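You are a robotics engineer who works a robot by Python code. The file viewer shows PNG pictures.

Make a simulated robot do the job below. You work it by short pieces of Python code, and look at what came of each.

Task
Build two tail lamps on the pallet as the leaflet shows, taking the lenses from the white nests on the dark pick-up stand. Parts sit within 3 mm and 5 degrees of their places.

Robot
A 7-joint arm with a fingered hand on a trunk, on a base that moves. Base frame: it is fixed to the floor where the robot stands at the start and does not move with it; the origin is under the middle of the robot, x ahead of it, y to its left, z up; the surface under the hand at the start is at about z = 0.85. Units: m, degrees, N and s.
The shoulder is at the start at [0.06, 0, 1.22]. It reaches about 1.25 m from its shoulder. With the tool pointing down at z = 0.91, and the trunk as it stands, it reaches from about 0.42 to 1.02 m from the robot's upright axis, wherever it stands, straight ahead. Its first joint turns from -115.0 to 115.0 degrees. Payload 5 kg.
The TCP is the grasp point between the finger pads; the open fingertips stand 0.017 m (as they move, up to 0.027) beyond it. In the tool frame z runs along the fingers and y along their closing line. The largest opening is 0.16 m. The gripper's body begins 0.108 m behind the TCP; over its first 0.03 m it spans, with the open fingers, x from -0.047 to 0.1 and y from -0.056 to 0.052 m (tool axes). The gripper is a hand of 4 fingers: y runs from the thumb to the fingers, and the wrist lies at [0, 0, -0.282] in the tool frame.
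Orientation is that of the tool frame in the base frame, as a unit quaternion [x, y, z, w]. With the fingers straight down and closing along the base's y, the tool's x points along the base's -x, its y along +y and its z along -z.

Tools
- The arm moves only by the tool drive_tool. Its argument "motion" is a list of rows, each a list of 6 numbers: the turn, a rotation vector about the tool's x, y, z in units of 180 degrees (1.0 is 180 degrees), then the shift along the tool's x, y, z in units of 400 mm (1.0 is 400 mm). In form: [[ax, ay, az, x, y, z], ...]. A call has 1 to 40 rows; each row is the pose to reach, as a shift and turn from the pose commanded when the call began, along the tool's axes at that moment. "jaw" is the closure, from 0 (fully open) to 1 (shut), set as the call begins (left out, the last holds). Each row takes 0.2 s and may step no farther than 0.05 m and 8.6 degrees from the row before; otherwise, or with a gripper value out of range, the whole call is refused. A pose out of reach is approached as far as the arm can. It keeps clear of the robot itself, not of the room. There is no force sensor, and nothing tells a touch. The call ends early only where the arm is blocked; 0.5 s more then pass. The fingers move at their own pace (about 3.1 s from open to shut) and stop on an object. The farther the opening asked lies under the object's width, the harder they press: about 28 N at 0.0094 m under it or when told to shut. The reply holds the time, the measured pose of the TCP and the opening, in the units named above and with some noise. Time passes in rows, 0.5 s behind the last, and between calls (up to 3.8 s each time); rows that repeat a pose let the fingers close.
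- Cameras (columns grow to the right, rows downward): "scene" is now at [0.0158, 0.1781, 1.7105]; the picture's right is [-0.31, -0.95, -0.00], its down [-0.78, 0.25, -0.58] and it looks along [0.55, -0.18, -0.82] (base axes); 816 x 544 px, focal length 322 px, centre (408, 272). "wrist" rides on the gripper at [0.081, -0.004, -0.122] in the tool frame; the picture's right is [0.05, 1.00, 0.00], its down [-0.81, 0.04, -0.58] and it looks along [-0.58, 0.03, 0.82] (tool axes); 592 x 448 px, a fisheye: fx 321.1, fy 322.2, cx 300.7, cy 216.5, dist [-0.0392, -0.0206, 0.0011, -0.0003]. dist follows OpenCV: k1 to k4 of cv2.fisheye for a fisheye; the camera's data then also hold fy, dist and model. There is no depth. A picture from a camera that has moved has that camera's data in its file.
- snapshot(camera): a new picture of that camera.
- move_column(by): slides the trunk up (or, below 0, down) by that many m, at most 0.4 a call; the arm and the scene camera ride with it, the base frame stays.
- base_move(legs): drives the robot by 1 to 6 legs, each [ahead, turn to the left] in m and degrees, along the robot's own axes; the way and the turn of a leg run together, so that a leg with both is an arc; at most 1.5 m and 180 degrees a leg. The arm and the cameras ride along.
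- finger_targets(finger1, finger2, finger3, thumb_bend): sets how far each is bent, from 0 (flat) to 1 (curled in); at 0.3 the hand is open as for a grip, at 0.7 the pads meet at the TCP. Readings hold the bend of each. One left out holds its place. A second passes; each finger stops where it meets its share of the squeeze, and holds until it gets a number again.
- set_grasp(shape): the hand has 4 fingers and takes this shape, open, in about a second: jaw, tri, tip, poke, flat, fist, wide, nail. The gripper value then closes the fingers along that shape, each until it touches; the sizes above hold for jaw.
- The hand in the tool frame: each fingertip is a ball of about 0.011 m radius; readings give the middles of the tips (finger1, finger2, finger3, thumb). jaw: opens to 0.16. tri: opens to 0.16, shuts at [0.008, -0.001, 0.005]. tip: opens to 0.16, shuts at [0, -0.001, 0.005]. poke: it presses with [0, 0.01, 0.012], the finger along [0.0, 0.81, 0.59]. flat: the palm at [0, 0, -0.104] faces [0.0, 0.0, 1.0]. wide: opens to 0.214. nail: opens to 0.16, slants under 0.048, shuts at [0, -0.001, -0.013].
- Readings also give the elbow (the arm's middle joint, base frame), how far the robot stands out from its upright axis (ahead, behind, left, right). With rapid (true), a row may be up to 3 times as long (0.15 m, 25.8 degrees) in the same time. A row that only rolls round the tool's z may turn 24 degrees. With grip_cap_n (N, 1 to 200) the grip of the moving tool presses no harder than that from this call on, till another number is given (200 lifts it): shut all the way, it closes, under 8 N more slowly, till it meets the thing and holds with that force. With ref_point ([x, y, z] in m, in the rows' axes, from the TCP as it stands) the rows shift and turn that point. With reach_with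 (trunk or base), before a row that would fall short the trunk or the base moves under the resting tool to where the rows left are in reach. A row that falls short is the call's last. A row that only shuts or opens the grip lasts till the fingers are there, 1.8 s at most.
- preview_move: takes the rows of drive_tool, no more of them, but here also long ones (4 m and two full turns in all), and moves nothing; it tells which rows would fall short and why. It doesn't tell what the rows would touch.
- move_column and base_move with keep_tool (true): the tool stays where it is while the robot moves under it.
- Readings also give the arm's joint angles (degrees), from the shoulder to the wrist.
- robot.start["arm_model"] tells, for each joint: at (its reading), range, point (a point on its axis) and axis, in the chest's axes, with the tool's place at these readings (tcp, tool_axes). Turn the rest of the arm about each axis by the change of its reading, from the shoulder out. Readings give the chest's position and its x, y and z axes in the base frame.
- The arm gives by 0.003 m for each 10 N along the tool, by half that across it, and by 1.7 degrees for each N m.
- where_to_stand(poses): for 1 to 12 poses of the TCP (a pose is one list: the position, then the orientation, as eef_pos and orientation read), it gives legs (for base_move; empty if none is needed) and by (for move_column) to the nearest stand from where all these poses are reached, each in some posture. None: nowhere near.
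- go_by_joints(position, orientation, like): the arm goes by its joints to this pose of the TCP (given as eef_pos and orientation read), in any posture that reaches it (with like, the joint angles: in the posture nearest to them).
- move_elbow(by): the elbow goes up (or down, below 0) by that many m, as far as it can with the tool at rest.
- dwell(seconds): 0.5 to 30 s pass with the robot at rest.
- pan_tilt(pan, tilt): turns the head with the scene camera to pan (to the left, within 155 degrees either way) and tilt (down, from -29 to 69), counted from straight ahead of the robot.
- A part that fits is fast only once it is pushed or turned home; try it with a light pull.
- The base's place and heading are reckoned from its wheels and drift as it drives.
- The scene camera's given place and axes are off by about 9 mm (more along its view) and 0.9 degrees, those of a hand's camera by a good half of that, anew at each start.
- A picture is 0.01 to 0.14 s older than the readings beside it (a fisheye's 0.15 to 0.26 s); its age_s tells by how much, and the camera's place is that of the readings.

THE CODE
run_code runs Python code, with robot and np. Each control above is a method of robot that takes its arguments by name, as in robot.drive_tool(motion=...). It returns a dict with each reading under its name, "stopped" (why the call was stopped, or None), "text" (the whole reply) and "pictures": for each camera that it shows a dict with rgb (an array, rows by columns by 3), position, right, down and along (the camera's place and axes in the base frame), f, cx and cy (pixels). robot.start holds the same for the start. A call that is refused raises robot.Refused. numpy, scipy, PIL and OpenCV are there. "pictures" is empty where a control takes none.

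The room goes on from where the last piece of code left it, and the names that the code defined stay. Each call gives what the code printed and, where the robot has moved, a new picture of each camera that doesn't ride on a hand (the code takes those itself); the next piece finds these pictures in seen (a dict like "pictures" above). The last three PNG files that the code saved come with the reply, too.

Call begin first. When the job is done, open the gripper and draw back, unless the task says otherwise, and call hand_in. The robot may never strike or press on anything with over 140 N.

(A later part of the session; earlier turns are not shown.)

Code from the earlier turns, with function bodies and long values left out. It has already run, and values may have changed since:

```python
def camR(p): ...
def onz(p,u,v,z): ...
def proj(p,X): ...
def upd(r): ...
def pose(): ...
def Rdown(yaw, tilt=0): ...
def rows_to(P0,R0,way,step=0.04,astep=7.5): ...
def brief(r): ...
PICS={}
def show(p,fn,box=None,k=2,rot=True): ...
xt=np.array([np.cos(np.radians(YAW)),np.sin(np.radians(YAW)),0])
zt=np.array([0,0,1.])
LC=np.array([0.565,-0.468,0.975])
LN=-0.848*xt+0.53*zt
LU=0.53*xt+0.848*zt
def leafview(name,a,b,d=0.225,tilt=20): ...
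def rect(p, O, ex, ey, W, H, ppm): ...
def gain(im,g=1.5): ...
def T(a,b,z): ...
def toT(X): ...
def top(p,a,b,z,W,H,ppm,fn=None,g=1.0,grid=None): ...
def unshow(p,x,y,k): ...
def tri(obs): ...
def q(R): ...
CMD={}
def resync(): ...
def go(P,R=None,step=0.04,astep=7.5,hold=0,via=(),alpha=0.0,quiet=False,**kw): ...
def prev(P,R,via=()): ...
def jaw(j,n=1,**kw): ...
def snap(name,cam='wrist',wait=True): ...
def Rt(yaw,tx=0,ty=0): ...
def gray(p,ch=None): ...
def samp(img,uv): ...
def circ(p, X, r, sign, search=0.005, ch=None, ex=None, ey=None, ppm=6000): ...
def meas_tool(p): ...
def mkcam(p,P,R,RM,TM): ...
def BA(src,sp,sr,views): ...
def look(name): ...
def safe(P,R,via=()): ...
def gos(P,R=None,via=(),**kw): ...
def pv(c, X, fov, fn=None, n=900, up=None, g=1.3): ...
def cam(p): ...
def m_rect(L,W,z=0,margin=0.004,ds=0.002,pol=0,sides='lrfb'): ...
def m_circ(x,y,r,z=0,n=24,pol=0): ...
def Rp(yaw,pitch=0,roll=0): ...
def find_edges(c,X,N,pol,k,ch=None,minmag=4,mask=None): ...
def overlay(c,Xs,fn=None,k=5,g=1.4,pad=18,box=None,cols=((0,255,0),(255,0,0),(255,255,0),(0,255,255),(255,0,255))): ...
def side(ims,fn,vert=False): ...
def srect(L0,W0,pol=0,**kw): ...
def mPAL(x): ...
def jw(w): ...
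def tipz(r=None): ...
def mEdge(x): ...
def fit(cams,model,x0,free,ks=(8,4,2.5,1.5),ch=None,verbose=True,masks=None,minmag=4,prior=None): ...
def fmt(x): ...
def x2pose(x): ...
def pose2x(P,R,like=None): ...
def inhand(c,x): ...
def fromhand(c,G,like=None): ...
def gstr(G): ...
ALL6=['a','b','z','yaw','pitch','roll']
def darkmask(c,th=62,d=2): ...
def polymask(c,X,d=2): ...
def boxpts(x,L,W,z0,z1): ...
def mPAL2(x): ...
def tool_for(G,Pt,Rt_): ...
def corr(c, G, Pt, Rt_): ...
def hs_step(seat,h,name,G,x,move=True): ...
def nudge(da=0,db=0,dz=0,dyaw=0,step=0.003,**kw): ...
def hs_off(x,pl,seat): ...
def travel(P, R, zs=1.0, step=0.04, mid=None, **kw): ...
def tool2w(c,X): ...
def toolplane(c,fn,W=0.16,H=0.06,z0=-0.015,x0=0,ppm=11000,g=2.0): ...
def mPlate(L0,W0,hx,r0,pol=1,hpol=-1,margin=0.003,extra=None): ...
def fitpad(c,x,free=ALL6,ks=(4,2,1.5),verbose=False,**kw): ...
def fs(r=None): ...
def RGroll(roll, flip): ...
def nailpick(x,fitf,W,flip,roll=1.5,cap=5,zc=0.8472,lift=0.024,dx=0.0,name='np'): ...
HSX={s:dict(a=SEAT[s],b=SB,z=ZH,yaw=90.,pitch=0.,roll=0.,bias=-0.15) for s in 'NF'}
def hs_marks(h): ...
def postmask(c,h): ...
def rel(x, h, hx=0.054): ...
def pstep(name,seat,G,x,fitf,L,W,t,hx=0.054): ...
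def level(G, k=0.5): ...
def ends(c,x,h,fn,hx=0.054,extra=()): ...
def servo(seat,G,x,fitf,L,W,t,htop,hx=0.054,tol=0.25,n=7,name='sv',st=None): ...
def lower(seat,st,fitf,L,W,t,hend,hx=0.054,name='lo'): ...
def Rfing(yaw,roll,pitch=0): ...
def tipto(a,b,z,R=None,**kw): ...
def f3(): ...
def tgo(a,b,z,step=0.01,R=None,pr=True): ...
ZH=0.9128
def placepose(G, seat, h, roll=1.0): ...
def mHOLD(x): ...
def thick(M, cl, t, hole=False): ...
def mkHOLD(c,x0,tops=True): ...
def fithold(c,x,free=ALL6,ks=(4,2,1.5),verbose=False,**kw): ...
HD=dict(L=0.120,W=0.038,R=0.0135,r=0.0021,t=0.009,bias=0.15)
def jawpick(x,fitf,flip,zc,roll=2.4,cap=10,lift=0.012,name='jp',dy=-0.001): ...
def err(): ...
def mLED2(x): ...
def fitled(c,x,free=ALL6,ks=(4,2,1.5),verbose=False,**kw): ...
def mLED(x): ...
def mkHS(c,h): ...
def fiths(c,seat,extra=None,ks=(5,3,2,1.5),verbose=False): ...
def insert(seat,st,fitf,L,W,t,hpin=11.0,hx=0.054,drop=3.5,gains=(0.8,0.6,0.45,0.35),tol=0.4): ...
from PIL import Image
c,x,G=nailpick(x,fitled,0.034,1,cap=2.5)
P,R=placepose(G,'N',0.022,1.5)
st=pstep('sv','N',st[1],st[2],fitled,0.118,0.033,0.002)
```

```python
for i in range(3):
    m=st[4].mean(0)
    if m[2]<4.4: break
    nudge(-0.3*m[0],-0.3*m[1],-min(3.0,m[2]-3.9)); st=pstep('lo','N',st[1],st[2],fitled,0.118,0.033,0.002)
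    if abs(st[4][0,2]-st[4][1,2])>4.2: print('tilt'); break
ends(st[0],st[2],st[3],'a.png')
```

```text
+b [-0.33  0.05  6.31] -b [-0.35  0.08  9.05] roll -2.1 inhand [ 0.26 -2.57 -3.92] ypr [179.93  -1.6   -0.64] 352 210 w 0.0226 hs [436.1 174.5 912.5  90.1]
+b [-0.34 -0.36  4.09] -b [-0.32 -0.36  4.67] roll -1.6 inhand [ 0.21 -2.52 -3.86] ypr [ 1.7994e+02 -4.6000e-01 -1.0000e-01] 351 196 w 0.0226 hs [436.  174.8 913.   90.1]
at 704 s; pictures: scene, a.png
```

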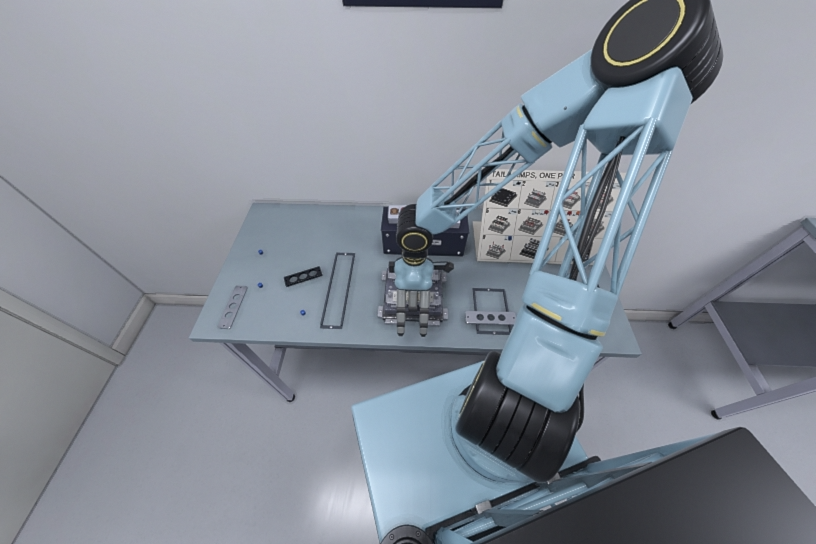

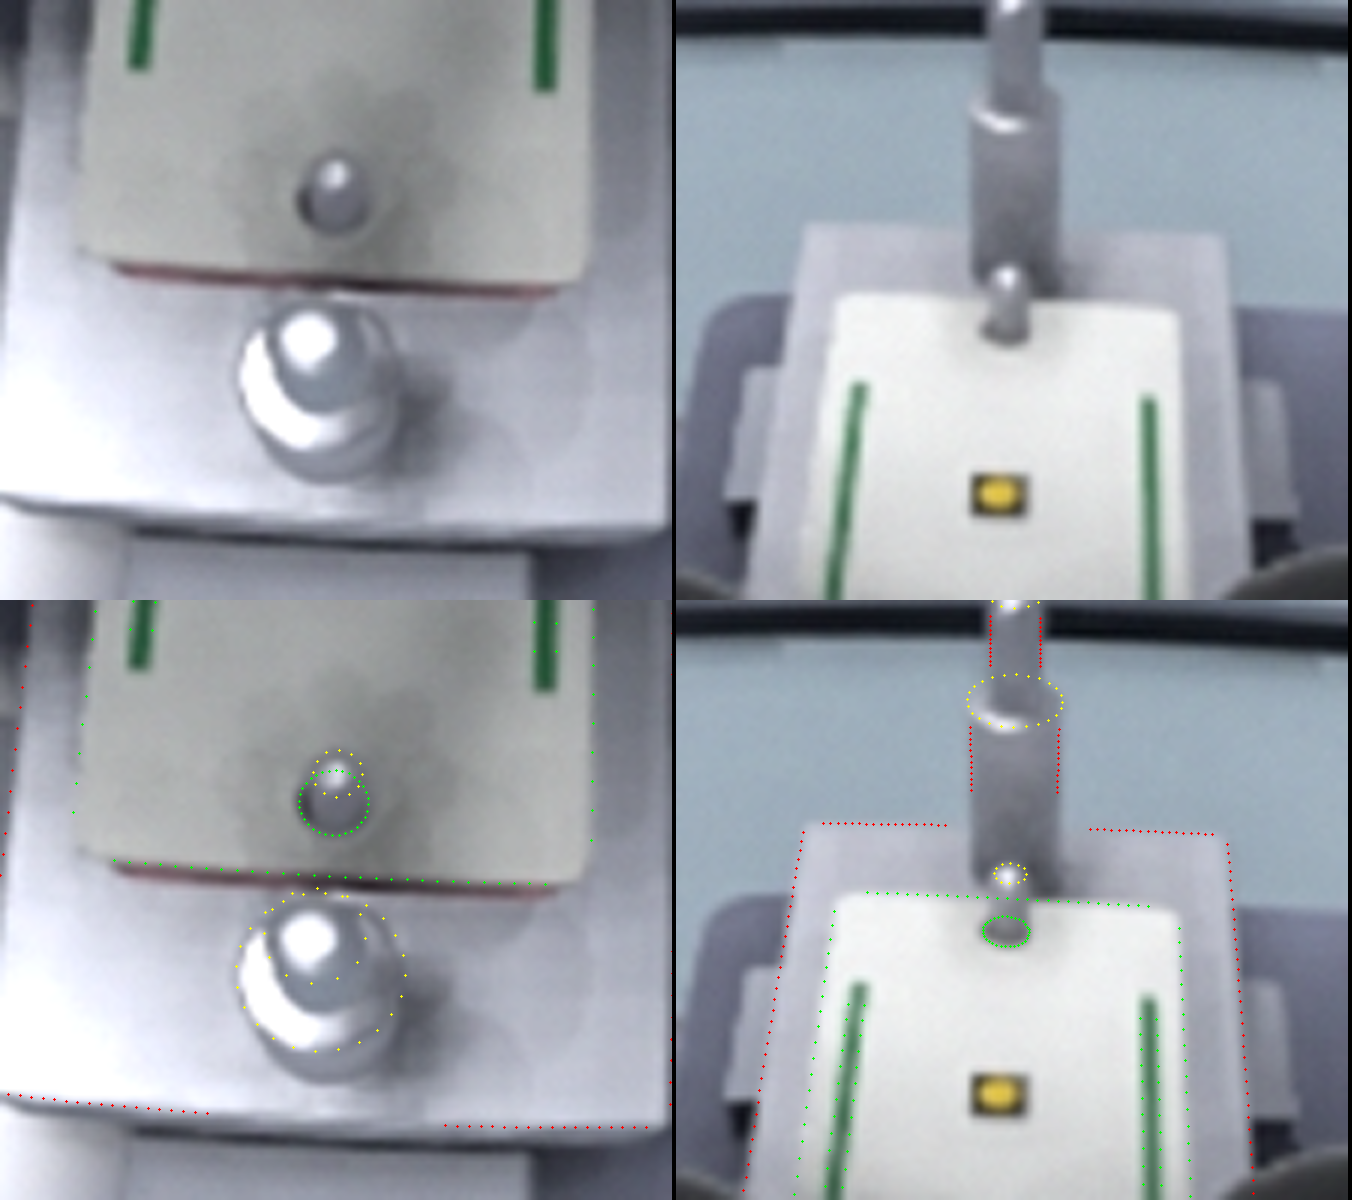

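```python
nudge(0,0,-0.5)
jaw(jw(0.037),3); fs()
go(CMD['P']+0.012*zt,step=0.004); 
c=look('b2r'); x=fitled(c,st[2],ALL6,ks=(6,3,2,1.5)); h=fiths(c,'N',polymask(c,boxpts(x,0.118,0.033,0,-0.002),2)); print(rel(x,h).round(2),x['roll'])
go(T(0.48,0.20,1.03),step=0.02)
c=look('b2t'); top(c,0.48,0.175,ZH,0.24,0.2,4500,'a.png',g=1.2,grid=0.02)
```

```text
t 705.7 w 0.0374 [0.01, 0.65, 0.02, 0.51] yz [(124.6, -14.5), (30.0, -12.2), (123.9, -14.5), (-30.5, -14.3)]
[[-0.3  -0.21  3.54]
 [-0.44 -0.21  3.68]] -0.16879599947940074
at 709 s; pictures: scene, a.png
```

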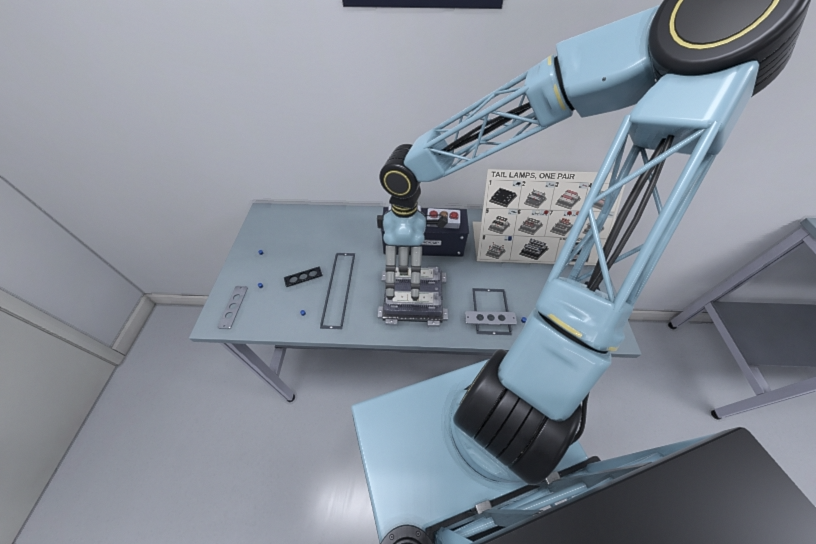

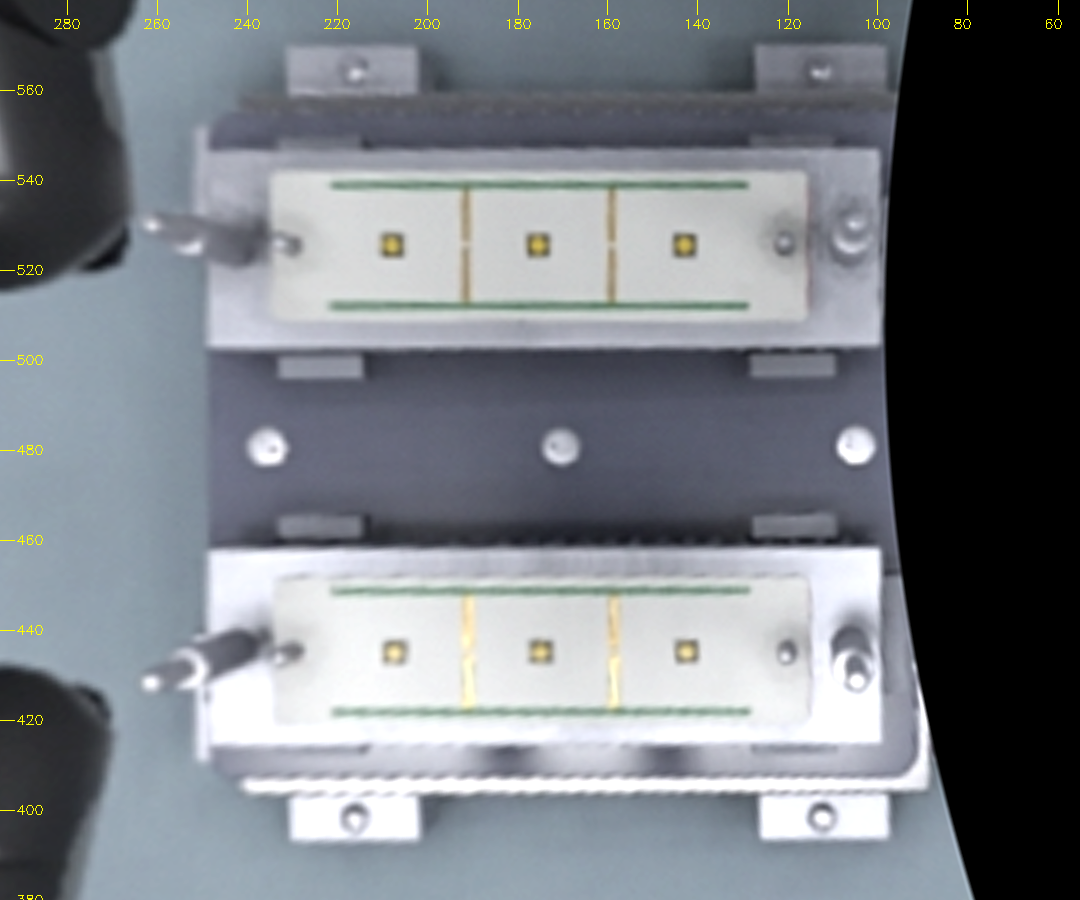

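```python
print(list(PICS.keys()))
import os; print(sorted(os.listdir('.')))
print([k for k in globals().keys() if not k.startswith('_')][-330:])
```

```text
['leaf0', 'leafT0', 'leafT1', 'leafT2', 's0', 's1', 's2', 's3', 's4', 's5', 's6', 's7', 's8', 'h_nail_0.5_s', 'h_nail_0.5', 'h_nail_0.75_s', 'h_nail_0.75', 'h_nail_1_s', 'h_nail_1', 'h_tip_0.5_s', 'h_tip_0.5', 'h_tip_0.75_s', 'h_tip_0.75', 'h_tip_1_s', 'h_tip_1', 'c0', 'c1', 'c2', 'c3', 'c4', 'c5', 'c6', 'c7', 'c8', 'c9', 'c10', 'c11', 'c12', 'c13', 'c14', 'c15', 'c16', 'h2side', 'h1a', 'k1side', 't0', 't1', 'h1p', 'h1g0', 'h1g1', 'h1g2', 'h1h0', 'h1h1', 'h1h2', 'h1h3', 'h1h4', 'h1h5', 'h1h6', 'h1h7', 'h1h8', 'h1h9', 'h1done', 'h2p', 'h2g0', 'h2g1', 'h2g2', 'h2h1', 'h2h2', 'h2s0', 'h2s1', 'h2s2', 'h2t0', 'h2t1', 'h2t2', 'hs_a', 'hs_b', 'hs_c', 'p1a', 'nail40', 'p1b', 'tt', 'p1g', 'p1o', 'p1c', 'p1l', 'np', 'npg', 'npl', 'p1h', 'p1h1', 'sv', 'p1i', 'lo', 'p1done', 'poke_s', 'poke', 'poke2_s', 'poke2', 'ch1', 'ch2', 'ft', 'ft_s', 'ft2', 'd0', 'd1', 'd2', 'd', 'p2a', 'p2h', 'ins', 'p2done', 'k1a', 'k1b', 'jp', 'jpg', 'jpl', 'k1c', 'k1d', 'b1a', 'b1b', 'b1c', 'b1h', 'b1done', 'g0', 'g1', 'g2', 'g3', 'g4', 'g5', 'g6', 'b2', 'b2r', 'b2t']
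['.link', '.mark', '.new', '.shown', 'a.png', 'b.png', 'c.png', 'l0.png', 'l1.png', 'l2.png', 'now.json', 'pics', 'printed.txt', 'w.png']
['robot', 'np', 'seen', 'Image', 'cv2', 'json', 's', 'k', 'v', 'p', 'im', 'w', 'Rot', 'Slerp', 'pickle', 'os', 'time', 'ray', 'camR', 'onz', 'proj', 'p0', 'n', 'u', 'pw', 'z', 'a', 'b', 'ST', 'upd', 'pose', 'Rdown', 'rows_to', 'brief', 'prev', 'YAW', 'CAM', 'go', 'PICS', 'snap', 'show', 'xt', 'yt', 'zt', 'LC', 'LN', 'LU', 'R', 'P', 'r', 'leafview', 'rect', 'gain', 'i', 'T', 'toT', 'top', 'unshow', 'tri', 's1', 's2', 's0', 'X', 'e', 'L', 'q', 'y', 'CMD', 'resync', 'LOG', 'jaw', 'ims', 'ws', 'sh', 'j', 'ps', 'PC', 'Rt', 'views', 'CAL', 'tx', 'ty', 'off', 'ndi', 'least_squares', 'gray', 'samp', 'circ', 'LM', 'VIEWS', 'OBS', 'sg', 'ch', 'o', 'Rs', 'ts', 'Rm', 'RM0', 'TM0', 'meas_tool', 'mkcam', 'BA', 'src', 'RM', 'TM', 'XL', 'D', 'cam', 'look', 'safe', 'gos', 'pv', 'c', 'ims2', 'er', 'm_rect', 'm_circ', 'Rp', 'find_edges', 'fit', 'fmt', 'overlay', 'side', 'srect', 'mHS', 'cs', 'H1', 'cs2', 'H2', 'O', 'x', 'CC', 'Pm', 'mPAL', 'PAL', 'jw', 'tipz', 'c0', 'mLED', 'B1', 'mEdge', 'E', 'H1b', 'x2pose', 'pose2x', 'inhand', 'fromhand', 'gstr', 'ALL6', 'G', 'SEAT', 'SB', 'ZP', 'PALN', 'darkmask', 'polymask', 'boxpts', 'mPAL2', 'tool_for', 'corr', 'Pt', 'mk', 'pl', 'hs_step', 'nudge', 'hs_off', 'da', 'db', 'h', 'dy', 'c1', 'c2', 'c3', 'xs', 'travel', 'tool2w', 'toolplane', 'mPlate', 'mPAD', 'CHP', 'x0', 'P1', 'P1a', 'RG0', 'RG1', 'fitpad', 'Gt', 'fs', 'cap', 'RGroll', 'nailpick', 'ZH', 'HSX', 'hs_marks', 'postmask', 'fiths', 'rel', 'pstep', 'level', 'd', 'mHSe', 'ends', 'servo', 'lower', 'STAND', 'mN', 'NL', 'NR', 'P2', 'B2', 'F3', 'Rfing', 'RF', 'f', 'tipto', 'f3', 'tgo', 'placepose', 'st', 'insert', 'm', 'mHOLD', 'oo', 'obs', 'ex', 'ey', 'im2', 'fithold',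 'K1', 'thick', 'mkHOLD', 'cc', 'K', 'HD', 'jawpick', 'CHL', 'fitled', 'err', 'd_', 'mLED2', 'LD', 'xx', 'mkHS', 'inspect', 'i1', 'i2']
at 709 s; pictures: none, as the robot has not moved
```

View /tmp/l0.png

```text
The path /tmp/l0.png does not exist. Please provide a valid path.
```

```python
print(LC,LN,LU, os.getcwd())
for i in range(3): Image.open('l%d.png'%i).save('abc'[i]+'.png'); print(Image.open('l%d.png'%i).size)
```

```text
[ 0.565 -0.468  0.975] [-0.79481513  0.2955891   0.53      ] [ 0.49675945 -0.18474319  0.848     ] /workdir/runs/start0
(1300, 1500)
(1300, 1500)
(1300, 1500)
at 709 s; pictures: a.png, b.png, c.png
```

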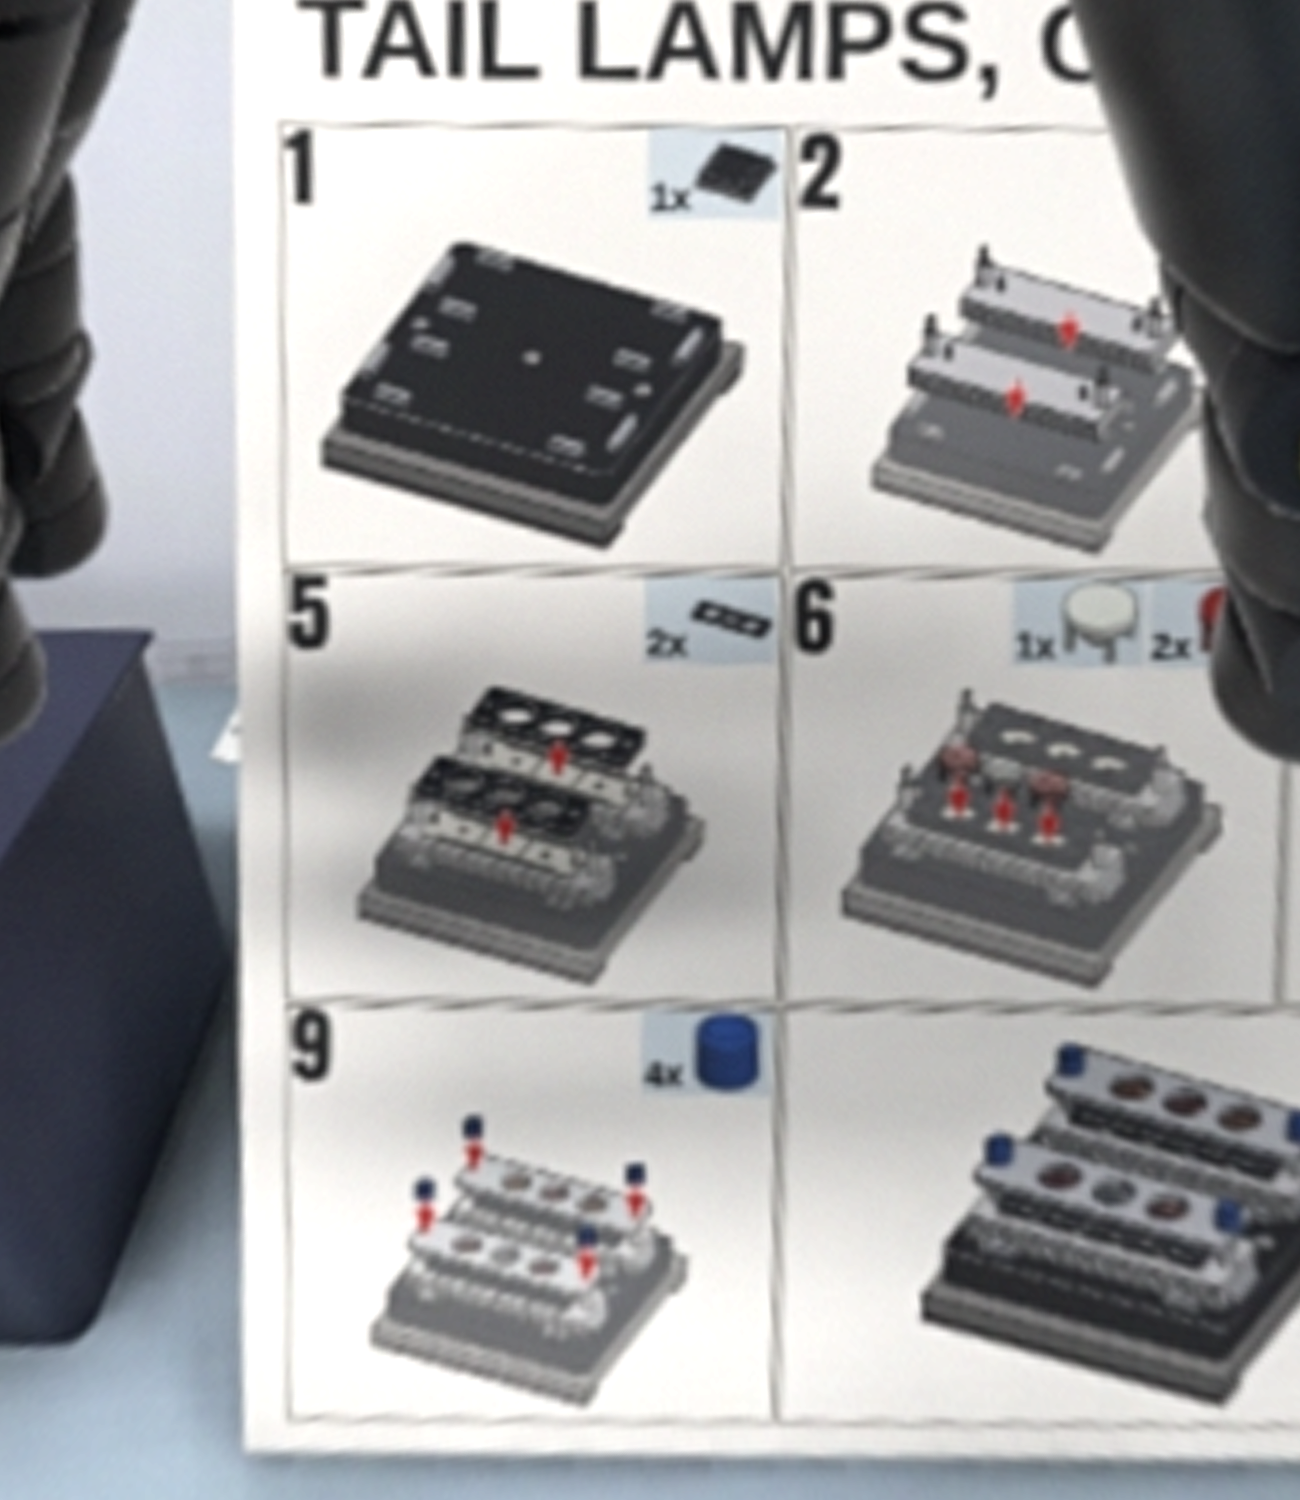

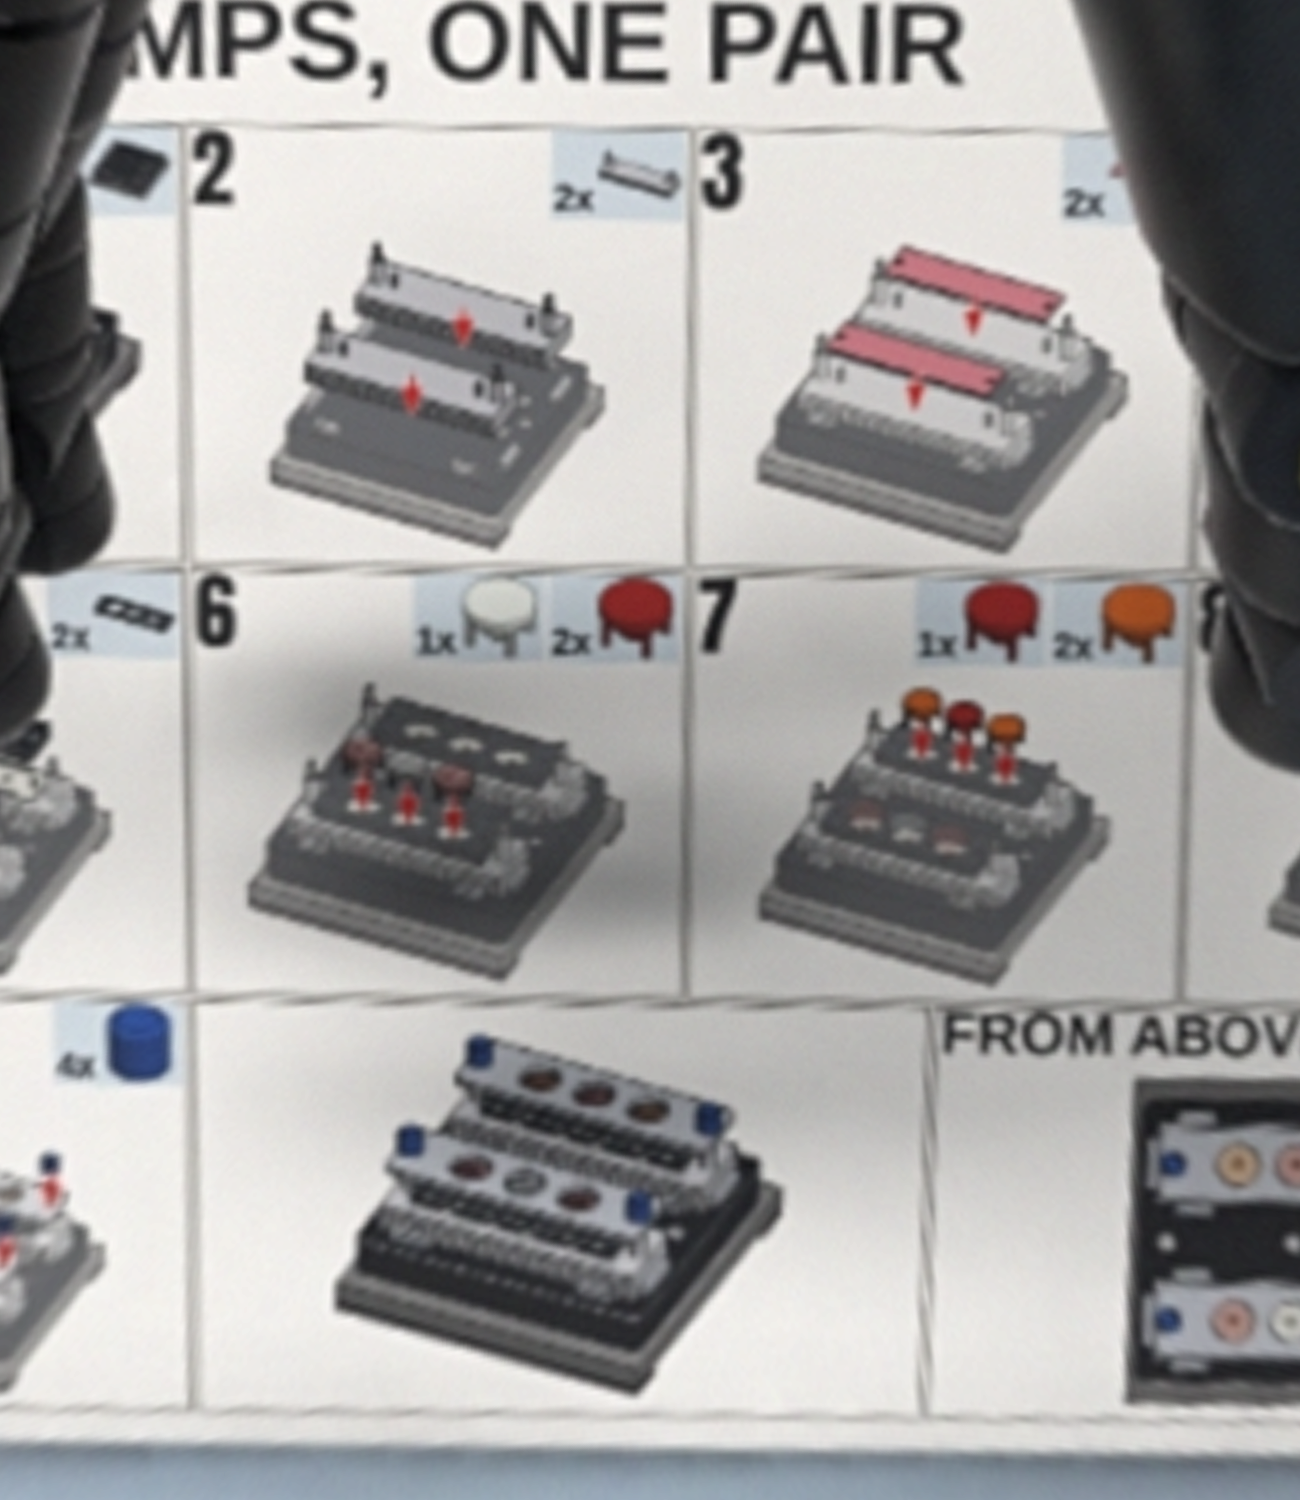

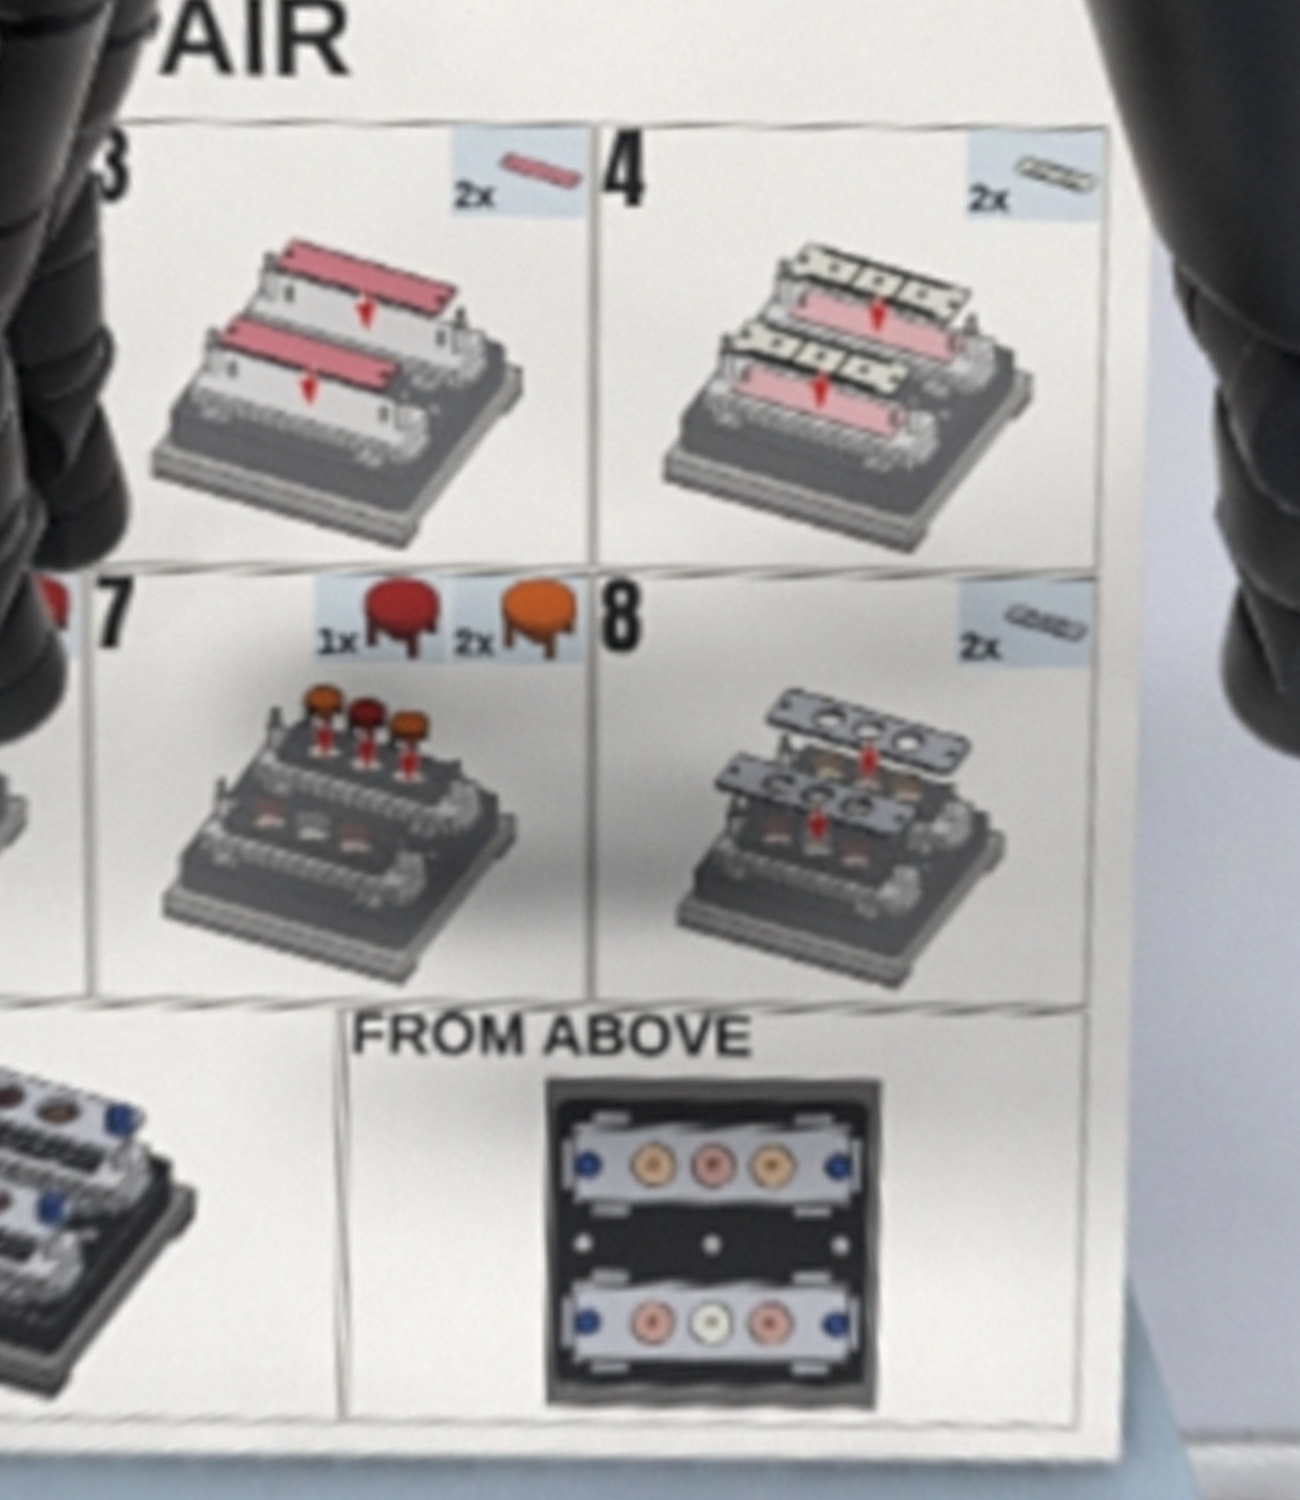

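```python
go(T(0.50,0.33,1.03),Rt(10)); go(T(0.54,0.537,1.0),Rt(-65))
upd(robot.set_grasp(shape='jaw')); jaw(jw(0.056),3,grip_cap_n=8)
go(T(0.54,0.537,0.93),step=0.02)
c=look('k2a'); top(c,0.54,0.537,0.8605,0.16,0.12,7000,'a.png',g=1.8,grid=0.01); fs()
```

```text
t 720.4 w 0.056 [0.56, 0.56, 0.56, 0.56] yz [(37.6, 6.8), (38.2, 6.1), (38.8, 6.5), (-41.0, 4.2)]
at 720 s; pictures: scene, a.png
```

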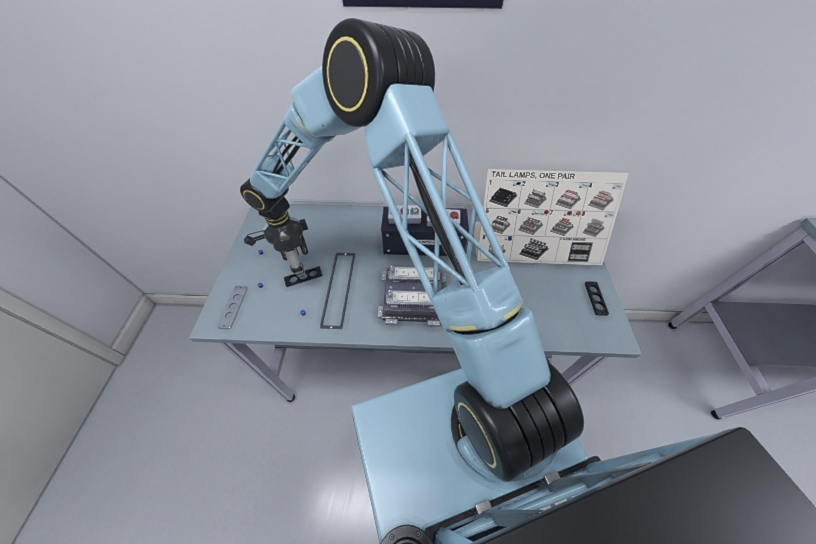

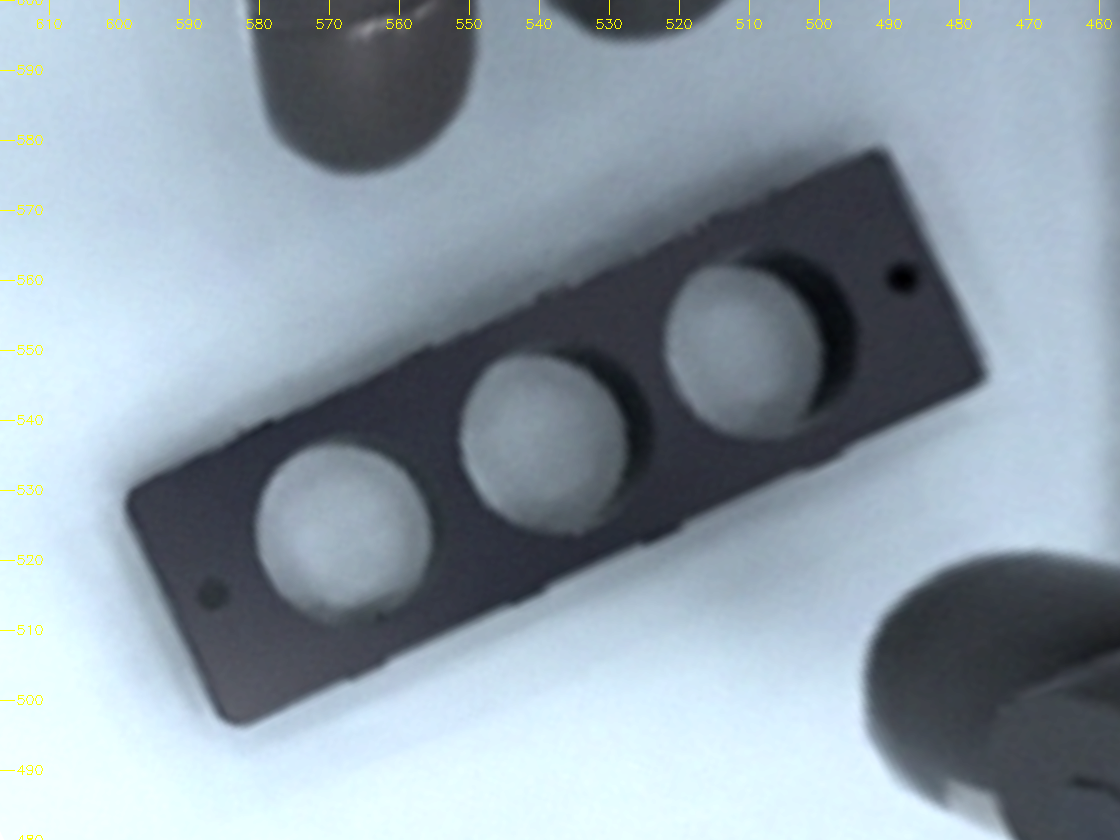

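```python
x=dict(HD,a=0.5378,b=0.5375,z=0.8605,yaw=114.7)
x=fithold(c,x,['a','b','z','yaw'],ks=(6,3,2,1.5),verbose=True)
go(T(x['a'],x['b'],0.895),Rt(x['yaw']-180),step=0.02)
c,x,G=jawpick(x,fithold,1,0.869,cap=8)
overlay(c,[x['_X']],'a.png',k=3,g=2.2)
```

```text
pitch=0.00 roll=0.00 bias=0.15 L=120.00 W=38.00 R=13.50 r=2.10 t=9.00 a=537.57 b=537.49 z=860.93 yaw=114.70 | inl 297/352 rms 0.25
down inhand [ 0.85 -1.15  9.42] ypr [1.7995e+02 1.2000e-01 2.1400e+00] 0.8698
t 724.7 w 0.056 [0.56, 0.56, 0.56, 0.56] yz [(37.6, 6.8), (38.2, 6.1), (38.8, 6.5), (-41.0, 4.2)]
t 726.8 w 0.0316 [0.63, 0.63, 0.63, 0.61] yz [(25.4, 5.9), (24.5, 6.4), (24.3, 7.1), (-30.8, 4.6)]
pitch=-0.00 roll=0.20 bias=0.15 L=120.00 W=38.00 R=13.50 r=2.10 t=9.00 a=535.85 b=537.65 z=860.16 yaw=113.79 | inl 268/364 rms 0.26
shut inhand [ 0.85 -2.78  9.32] ypr [1.7892e+02 1.7000e-01 2.4600e+00]
t 727.3 w 0.0318 [0.63, 0.63, 0.63, 0.61] yz [(25.4, 5.9), (24.5, 6.4), (24.3, 7.1), (-30.8, 4.6)]
pitch=-4.36 roll=7.93 bias=0.15 L=120.00 W=38.00 R=13.50 r=2.10 t=9.00 a=534.69 b=538.02 z=873.78 yaw=112.00 | inl 91/364 rms 0.27
up inhand [ 2.18 -3.09  7.66] ypr [177.06  -3.97  10.3 ]
t 729.0 w 0.0076 [0.69, 0.69, 0.7, 0.67] yz [(13.0, 5.2), (11.7, 7.2), (11.6, 6.3), (-17.9, 3.8)]
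at 729 s; pictures: scene, a.png
```

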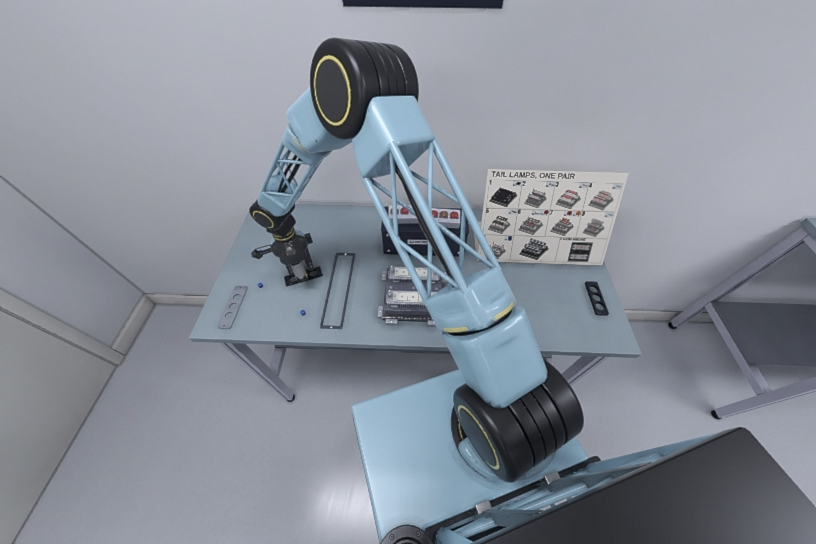

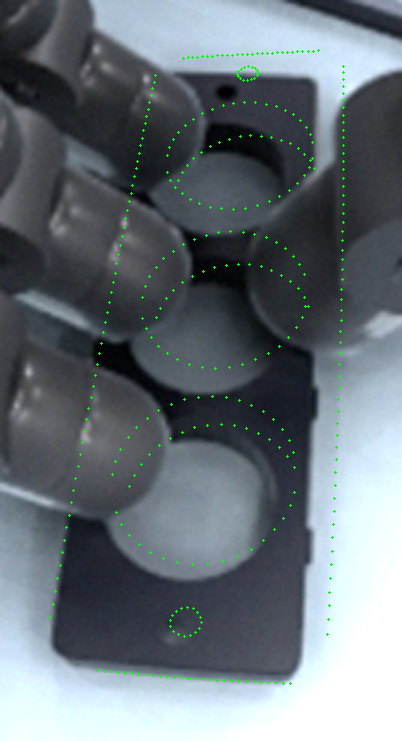

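```python
go(CMD['P']+0.008*zt,step=0.004); jaw(jw(0.054),3,grip_cap_n=8)
c=look('k2b'); x=dict(HD,a=0.5358,b=0.5376,z=0.8605,yaw=113.8)
x=fithold(c,x,['a','b','z','yaw'],ks=(8,4,2,1.5),verbose=True)
c,x,G=jawpick(x,fithold,1,0.8662,roll=1.5,cap=7)
overlay(c,[x['_X']],'a.png',k=3,g=2.2)
```

```text
pitch=0.00 roll=0.00 bias=0.15 L=120.00 W=38.00 R=13.50 r=2.10 t=9.00 a=539.10 b=537.71 z=861.47 yaw=113.22 | inl 281/356 rms 0.27
down inhand [ 0.06 -1.4   7.94] ypr [-1.7992e+02 -1.5000e-01  8.1000e-01] 0.8693
t 735.2 w 0.0534 [0.57, 0.57, 0.57, 0.56] yz [(37.6, 7.3), (36.9, 7.6), (37.3, 7.2), (-39.8, 4.5)]
t 737.2 w 0.0328 [0.65, 0.65, 0.65, 0.58] yz [(19.3, 5.5), (21.4, 6.9), (19.7, 5.6), (-35.6, 4.2)]
pitch=2.87 roll=1.60 bias=0.15 L=120.00 W=38.00 R=13.50 r=2.10 t=9.00 a=538.94 b=535.55 z=857.09 yaw=112.86 | inl 98/362 rms 0.27
shut inhand [-0.99 -1.58 11.8 ] ypr [179.88   2.77   2.5 ]
t 737.7 w 0.0328 [0.65, 0.65, 0.65, 0.59] yz [(19.3, 5.5), (21.4, 6.9), (19.7, 5.6), (-35.6, 4.2)]
pitch=-0.56 roll=1.05 bias=0.15 L=120.00 W=38.00 R=13.50 r=2.10 t=9.00 a=534.27 b=534.50 z=869.23 yaw=112.48 | inl 186/358 rms 0.29
up inhand [-0.23 -6.43  8.12] ypr [179.46  -0.61   2.5 ]
t 739.3 w 0.0316 [0.65, 0.65, 0.65, 0.59] yz [(19.3, 5.5), (21.4, 6.9), (19.7, 5.6), (-35.4, 3.8)]
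at 739 s; pictures: scene, a.png
```

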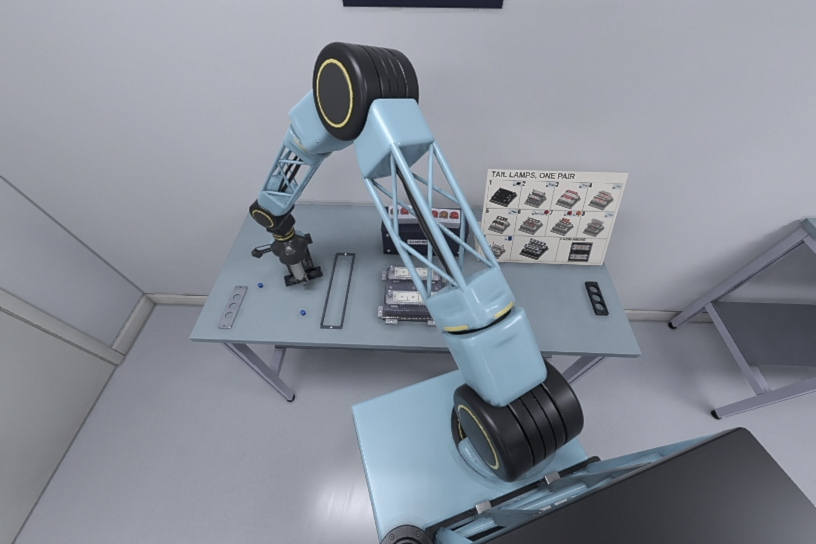

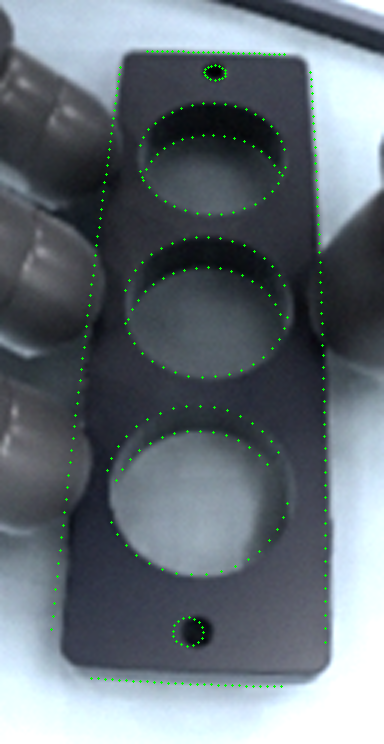

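```python
go(CMD['P']+0.03*zt,step=0.008)
c=look('k2c'); best=None
x0=fromhand(c,G,x)
for dy in (-1.5,0,1.5):
  for da in (-0.001,0.001):
    xx=fithold(c,dict(x0,yaw=x0['yaw']+dy,a=x0['a']+da),ALL6,ks=(6,4,2,1.5)); print(xx['_n'],gstr(inhand(c,xx)))
    if best is None or xx['_n']>best['_n']: best=xx
x=best; G=inhand(c,x); fs()
u=proj(c,x['_X']); box=(int(u[:,0].min())-15,int(u[:,1].min())-15,int(u[:,0].max())+15,int(u[:,1].max())+15)
side([overlay(c,[x['_X']],None,k=5,g=2.2,box=box),overlay(c,[x['_X'][:1]],None,k=5,g=2.5,box=box)],'a.png');
```

```text
259 inhand [-0.44 -7.    8.75] ypr [-1.7981e+02  2.0000e-02  1.4500e+00]
260 inhand [-0.45 -7.    8.76] ypr [-1.7981e+02  2.0000e-02  1.4100e+00]
262 inhand [-0.44 -7.    8.75] ypr [-1.7981e+02  2.0000e-02  1.4700e+00]
259 inhand [-0.44 -7.    8.75] ypr [-1.7981e+02  2.0000e-02  1.4400e+00]
266 inhand [-0.44 -6.99  8.74] ypr [-1.7981e+02  1.0000e-02  1.5000e+00]
264 inhand [-0.44 -7.    8.74] ypr [-1.7981e+02  1.0000e-02  1.4800e+00]
t 740.9 w 0.0312 [0.65, 0.65, 0.65, 0.59] yz [(19.3, 5.5), (21.4, 6.9), (19.7, 5.6), (-35.4, 3.8)]
at 741 s; pictures: scene, a.png
```

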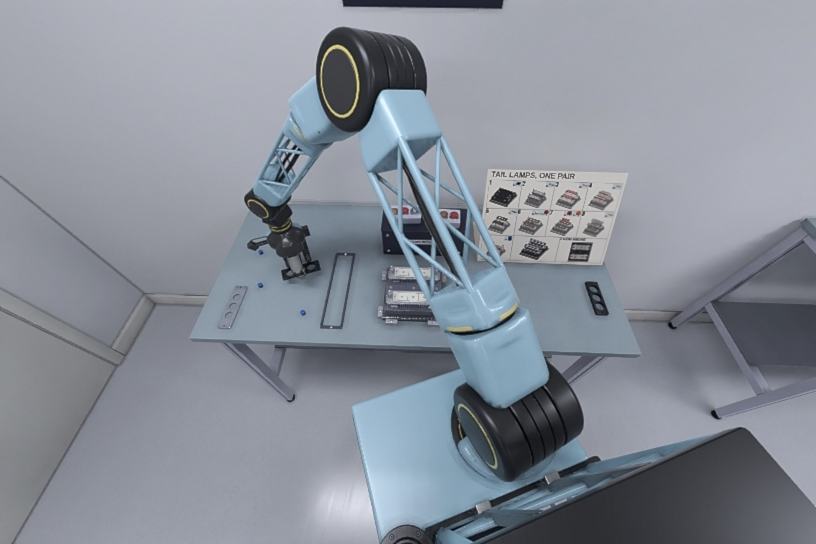

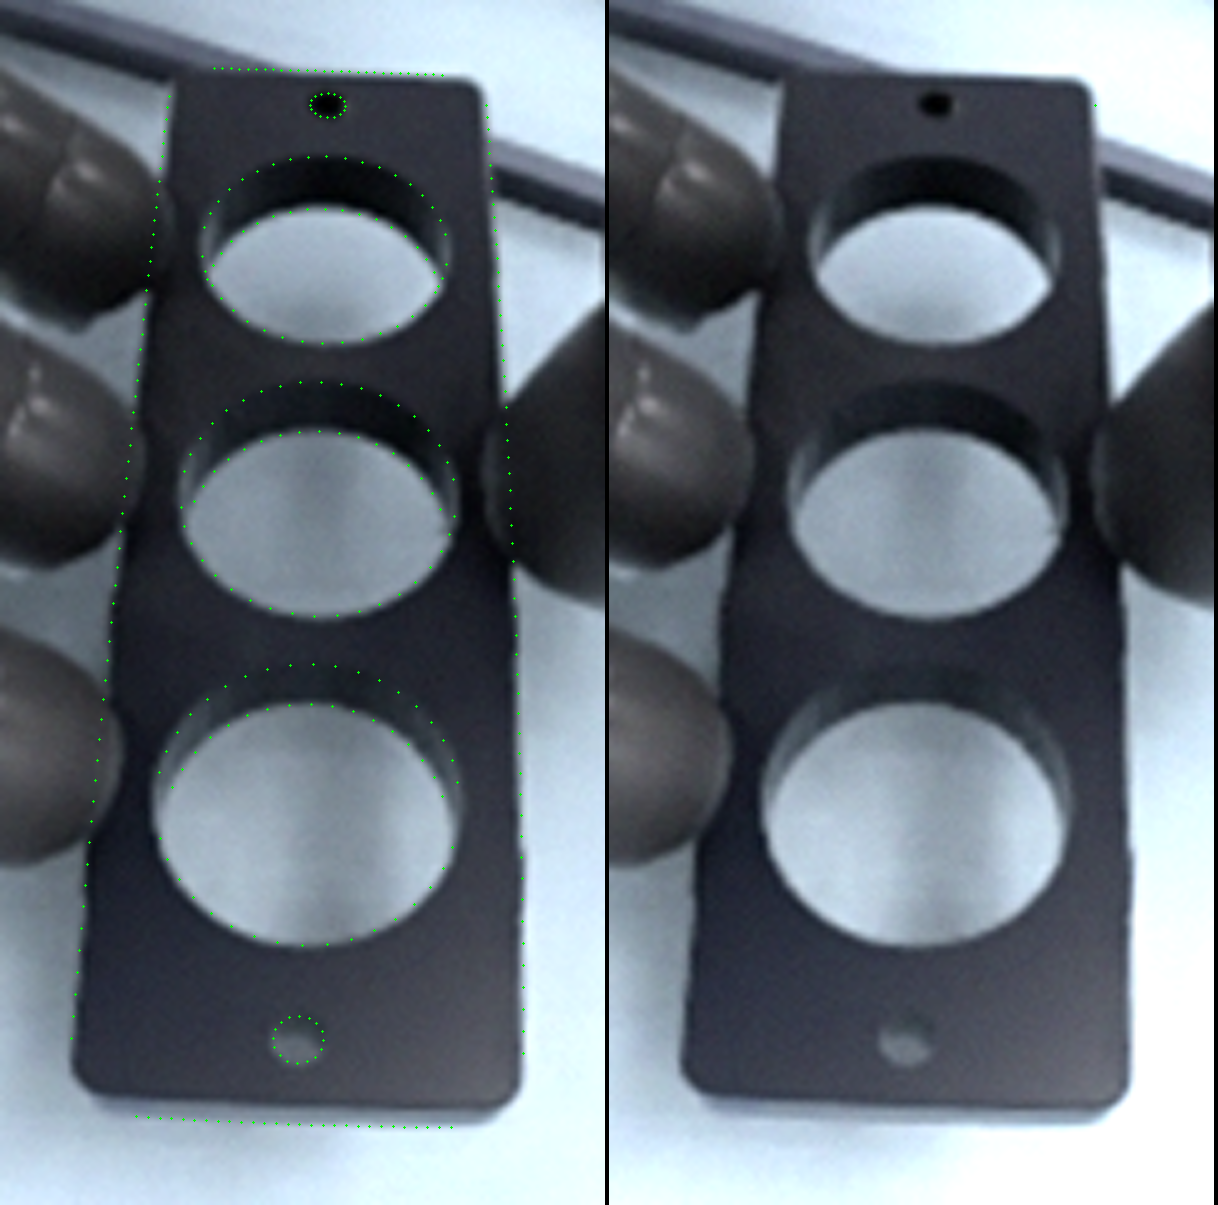

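```python
xx=fithold(c,x,ALL6+['L','W','t','R','bias'],ks=(3,2,1.5),verbose=True); print(gstr(inhand(c,xx)))
P,R=placepose(G,'F',0.028,1.5)
# level the part in roll too
P,R=tool_for(G,T(HSX['F']['a'],HSX['F']['b'],ZH+0.028),Rp(-89.9))
print(R.apply([0,1,0])@xt, R.apply([0,1,0])[2])
travel(P,R,1.02,step=0.03,mid=[(T(0.52,0.42,1.02),Rt(0)),(T(0.50,0.28,1.02),Rt(80))])
st=pstep('k2','F',G,x,fithold,0.12,0.038,0.009); fs()
ends(st[0],st[2],st[3],'a.png')
```

```text
pitch=-0.39 roll=0.06 bias=0.17 L=119.47 W=37.49 R=13.61 r=2.10 t=9.24 a=535.03 b=535.31 z=900.34 yaw=113.27 | inl 275/365 rms 0.20
inhand [-0.05 -6.99  7.85] ypr [-179.81   -0.47    1.51]
-0.9996537178796059 0.026262221771578644
+b [-0.36  0.62 27.67] -b [-0.93  0.62 27.82] roll -0.1 inhand [-0.39 -7.39  9.29] ypr [-1.7994e+02  8.0000e-02  1.5200e+00] 240 79 w 0.0303 hs [525.1 174.  912.   90.1]
t 748.1 w 0.0303 [0.65, 0.65, 0.65, 0.59] yz [(19.0, 7.3), (19.2, 5.9), (19.4, 6.2), (-34.9, 5.2)]
at 748 s; pictures: scene, a.png
```

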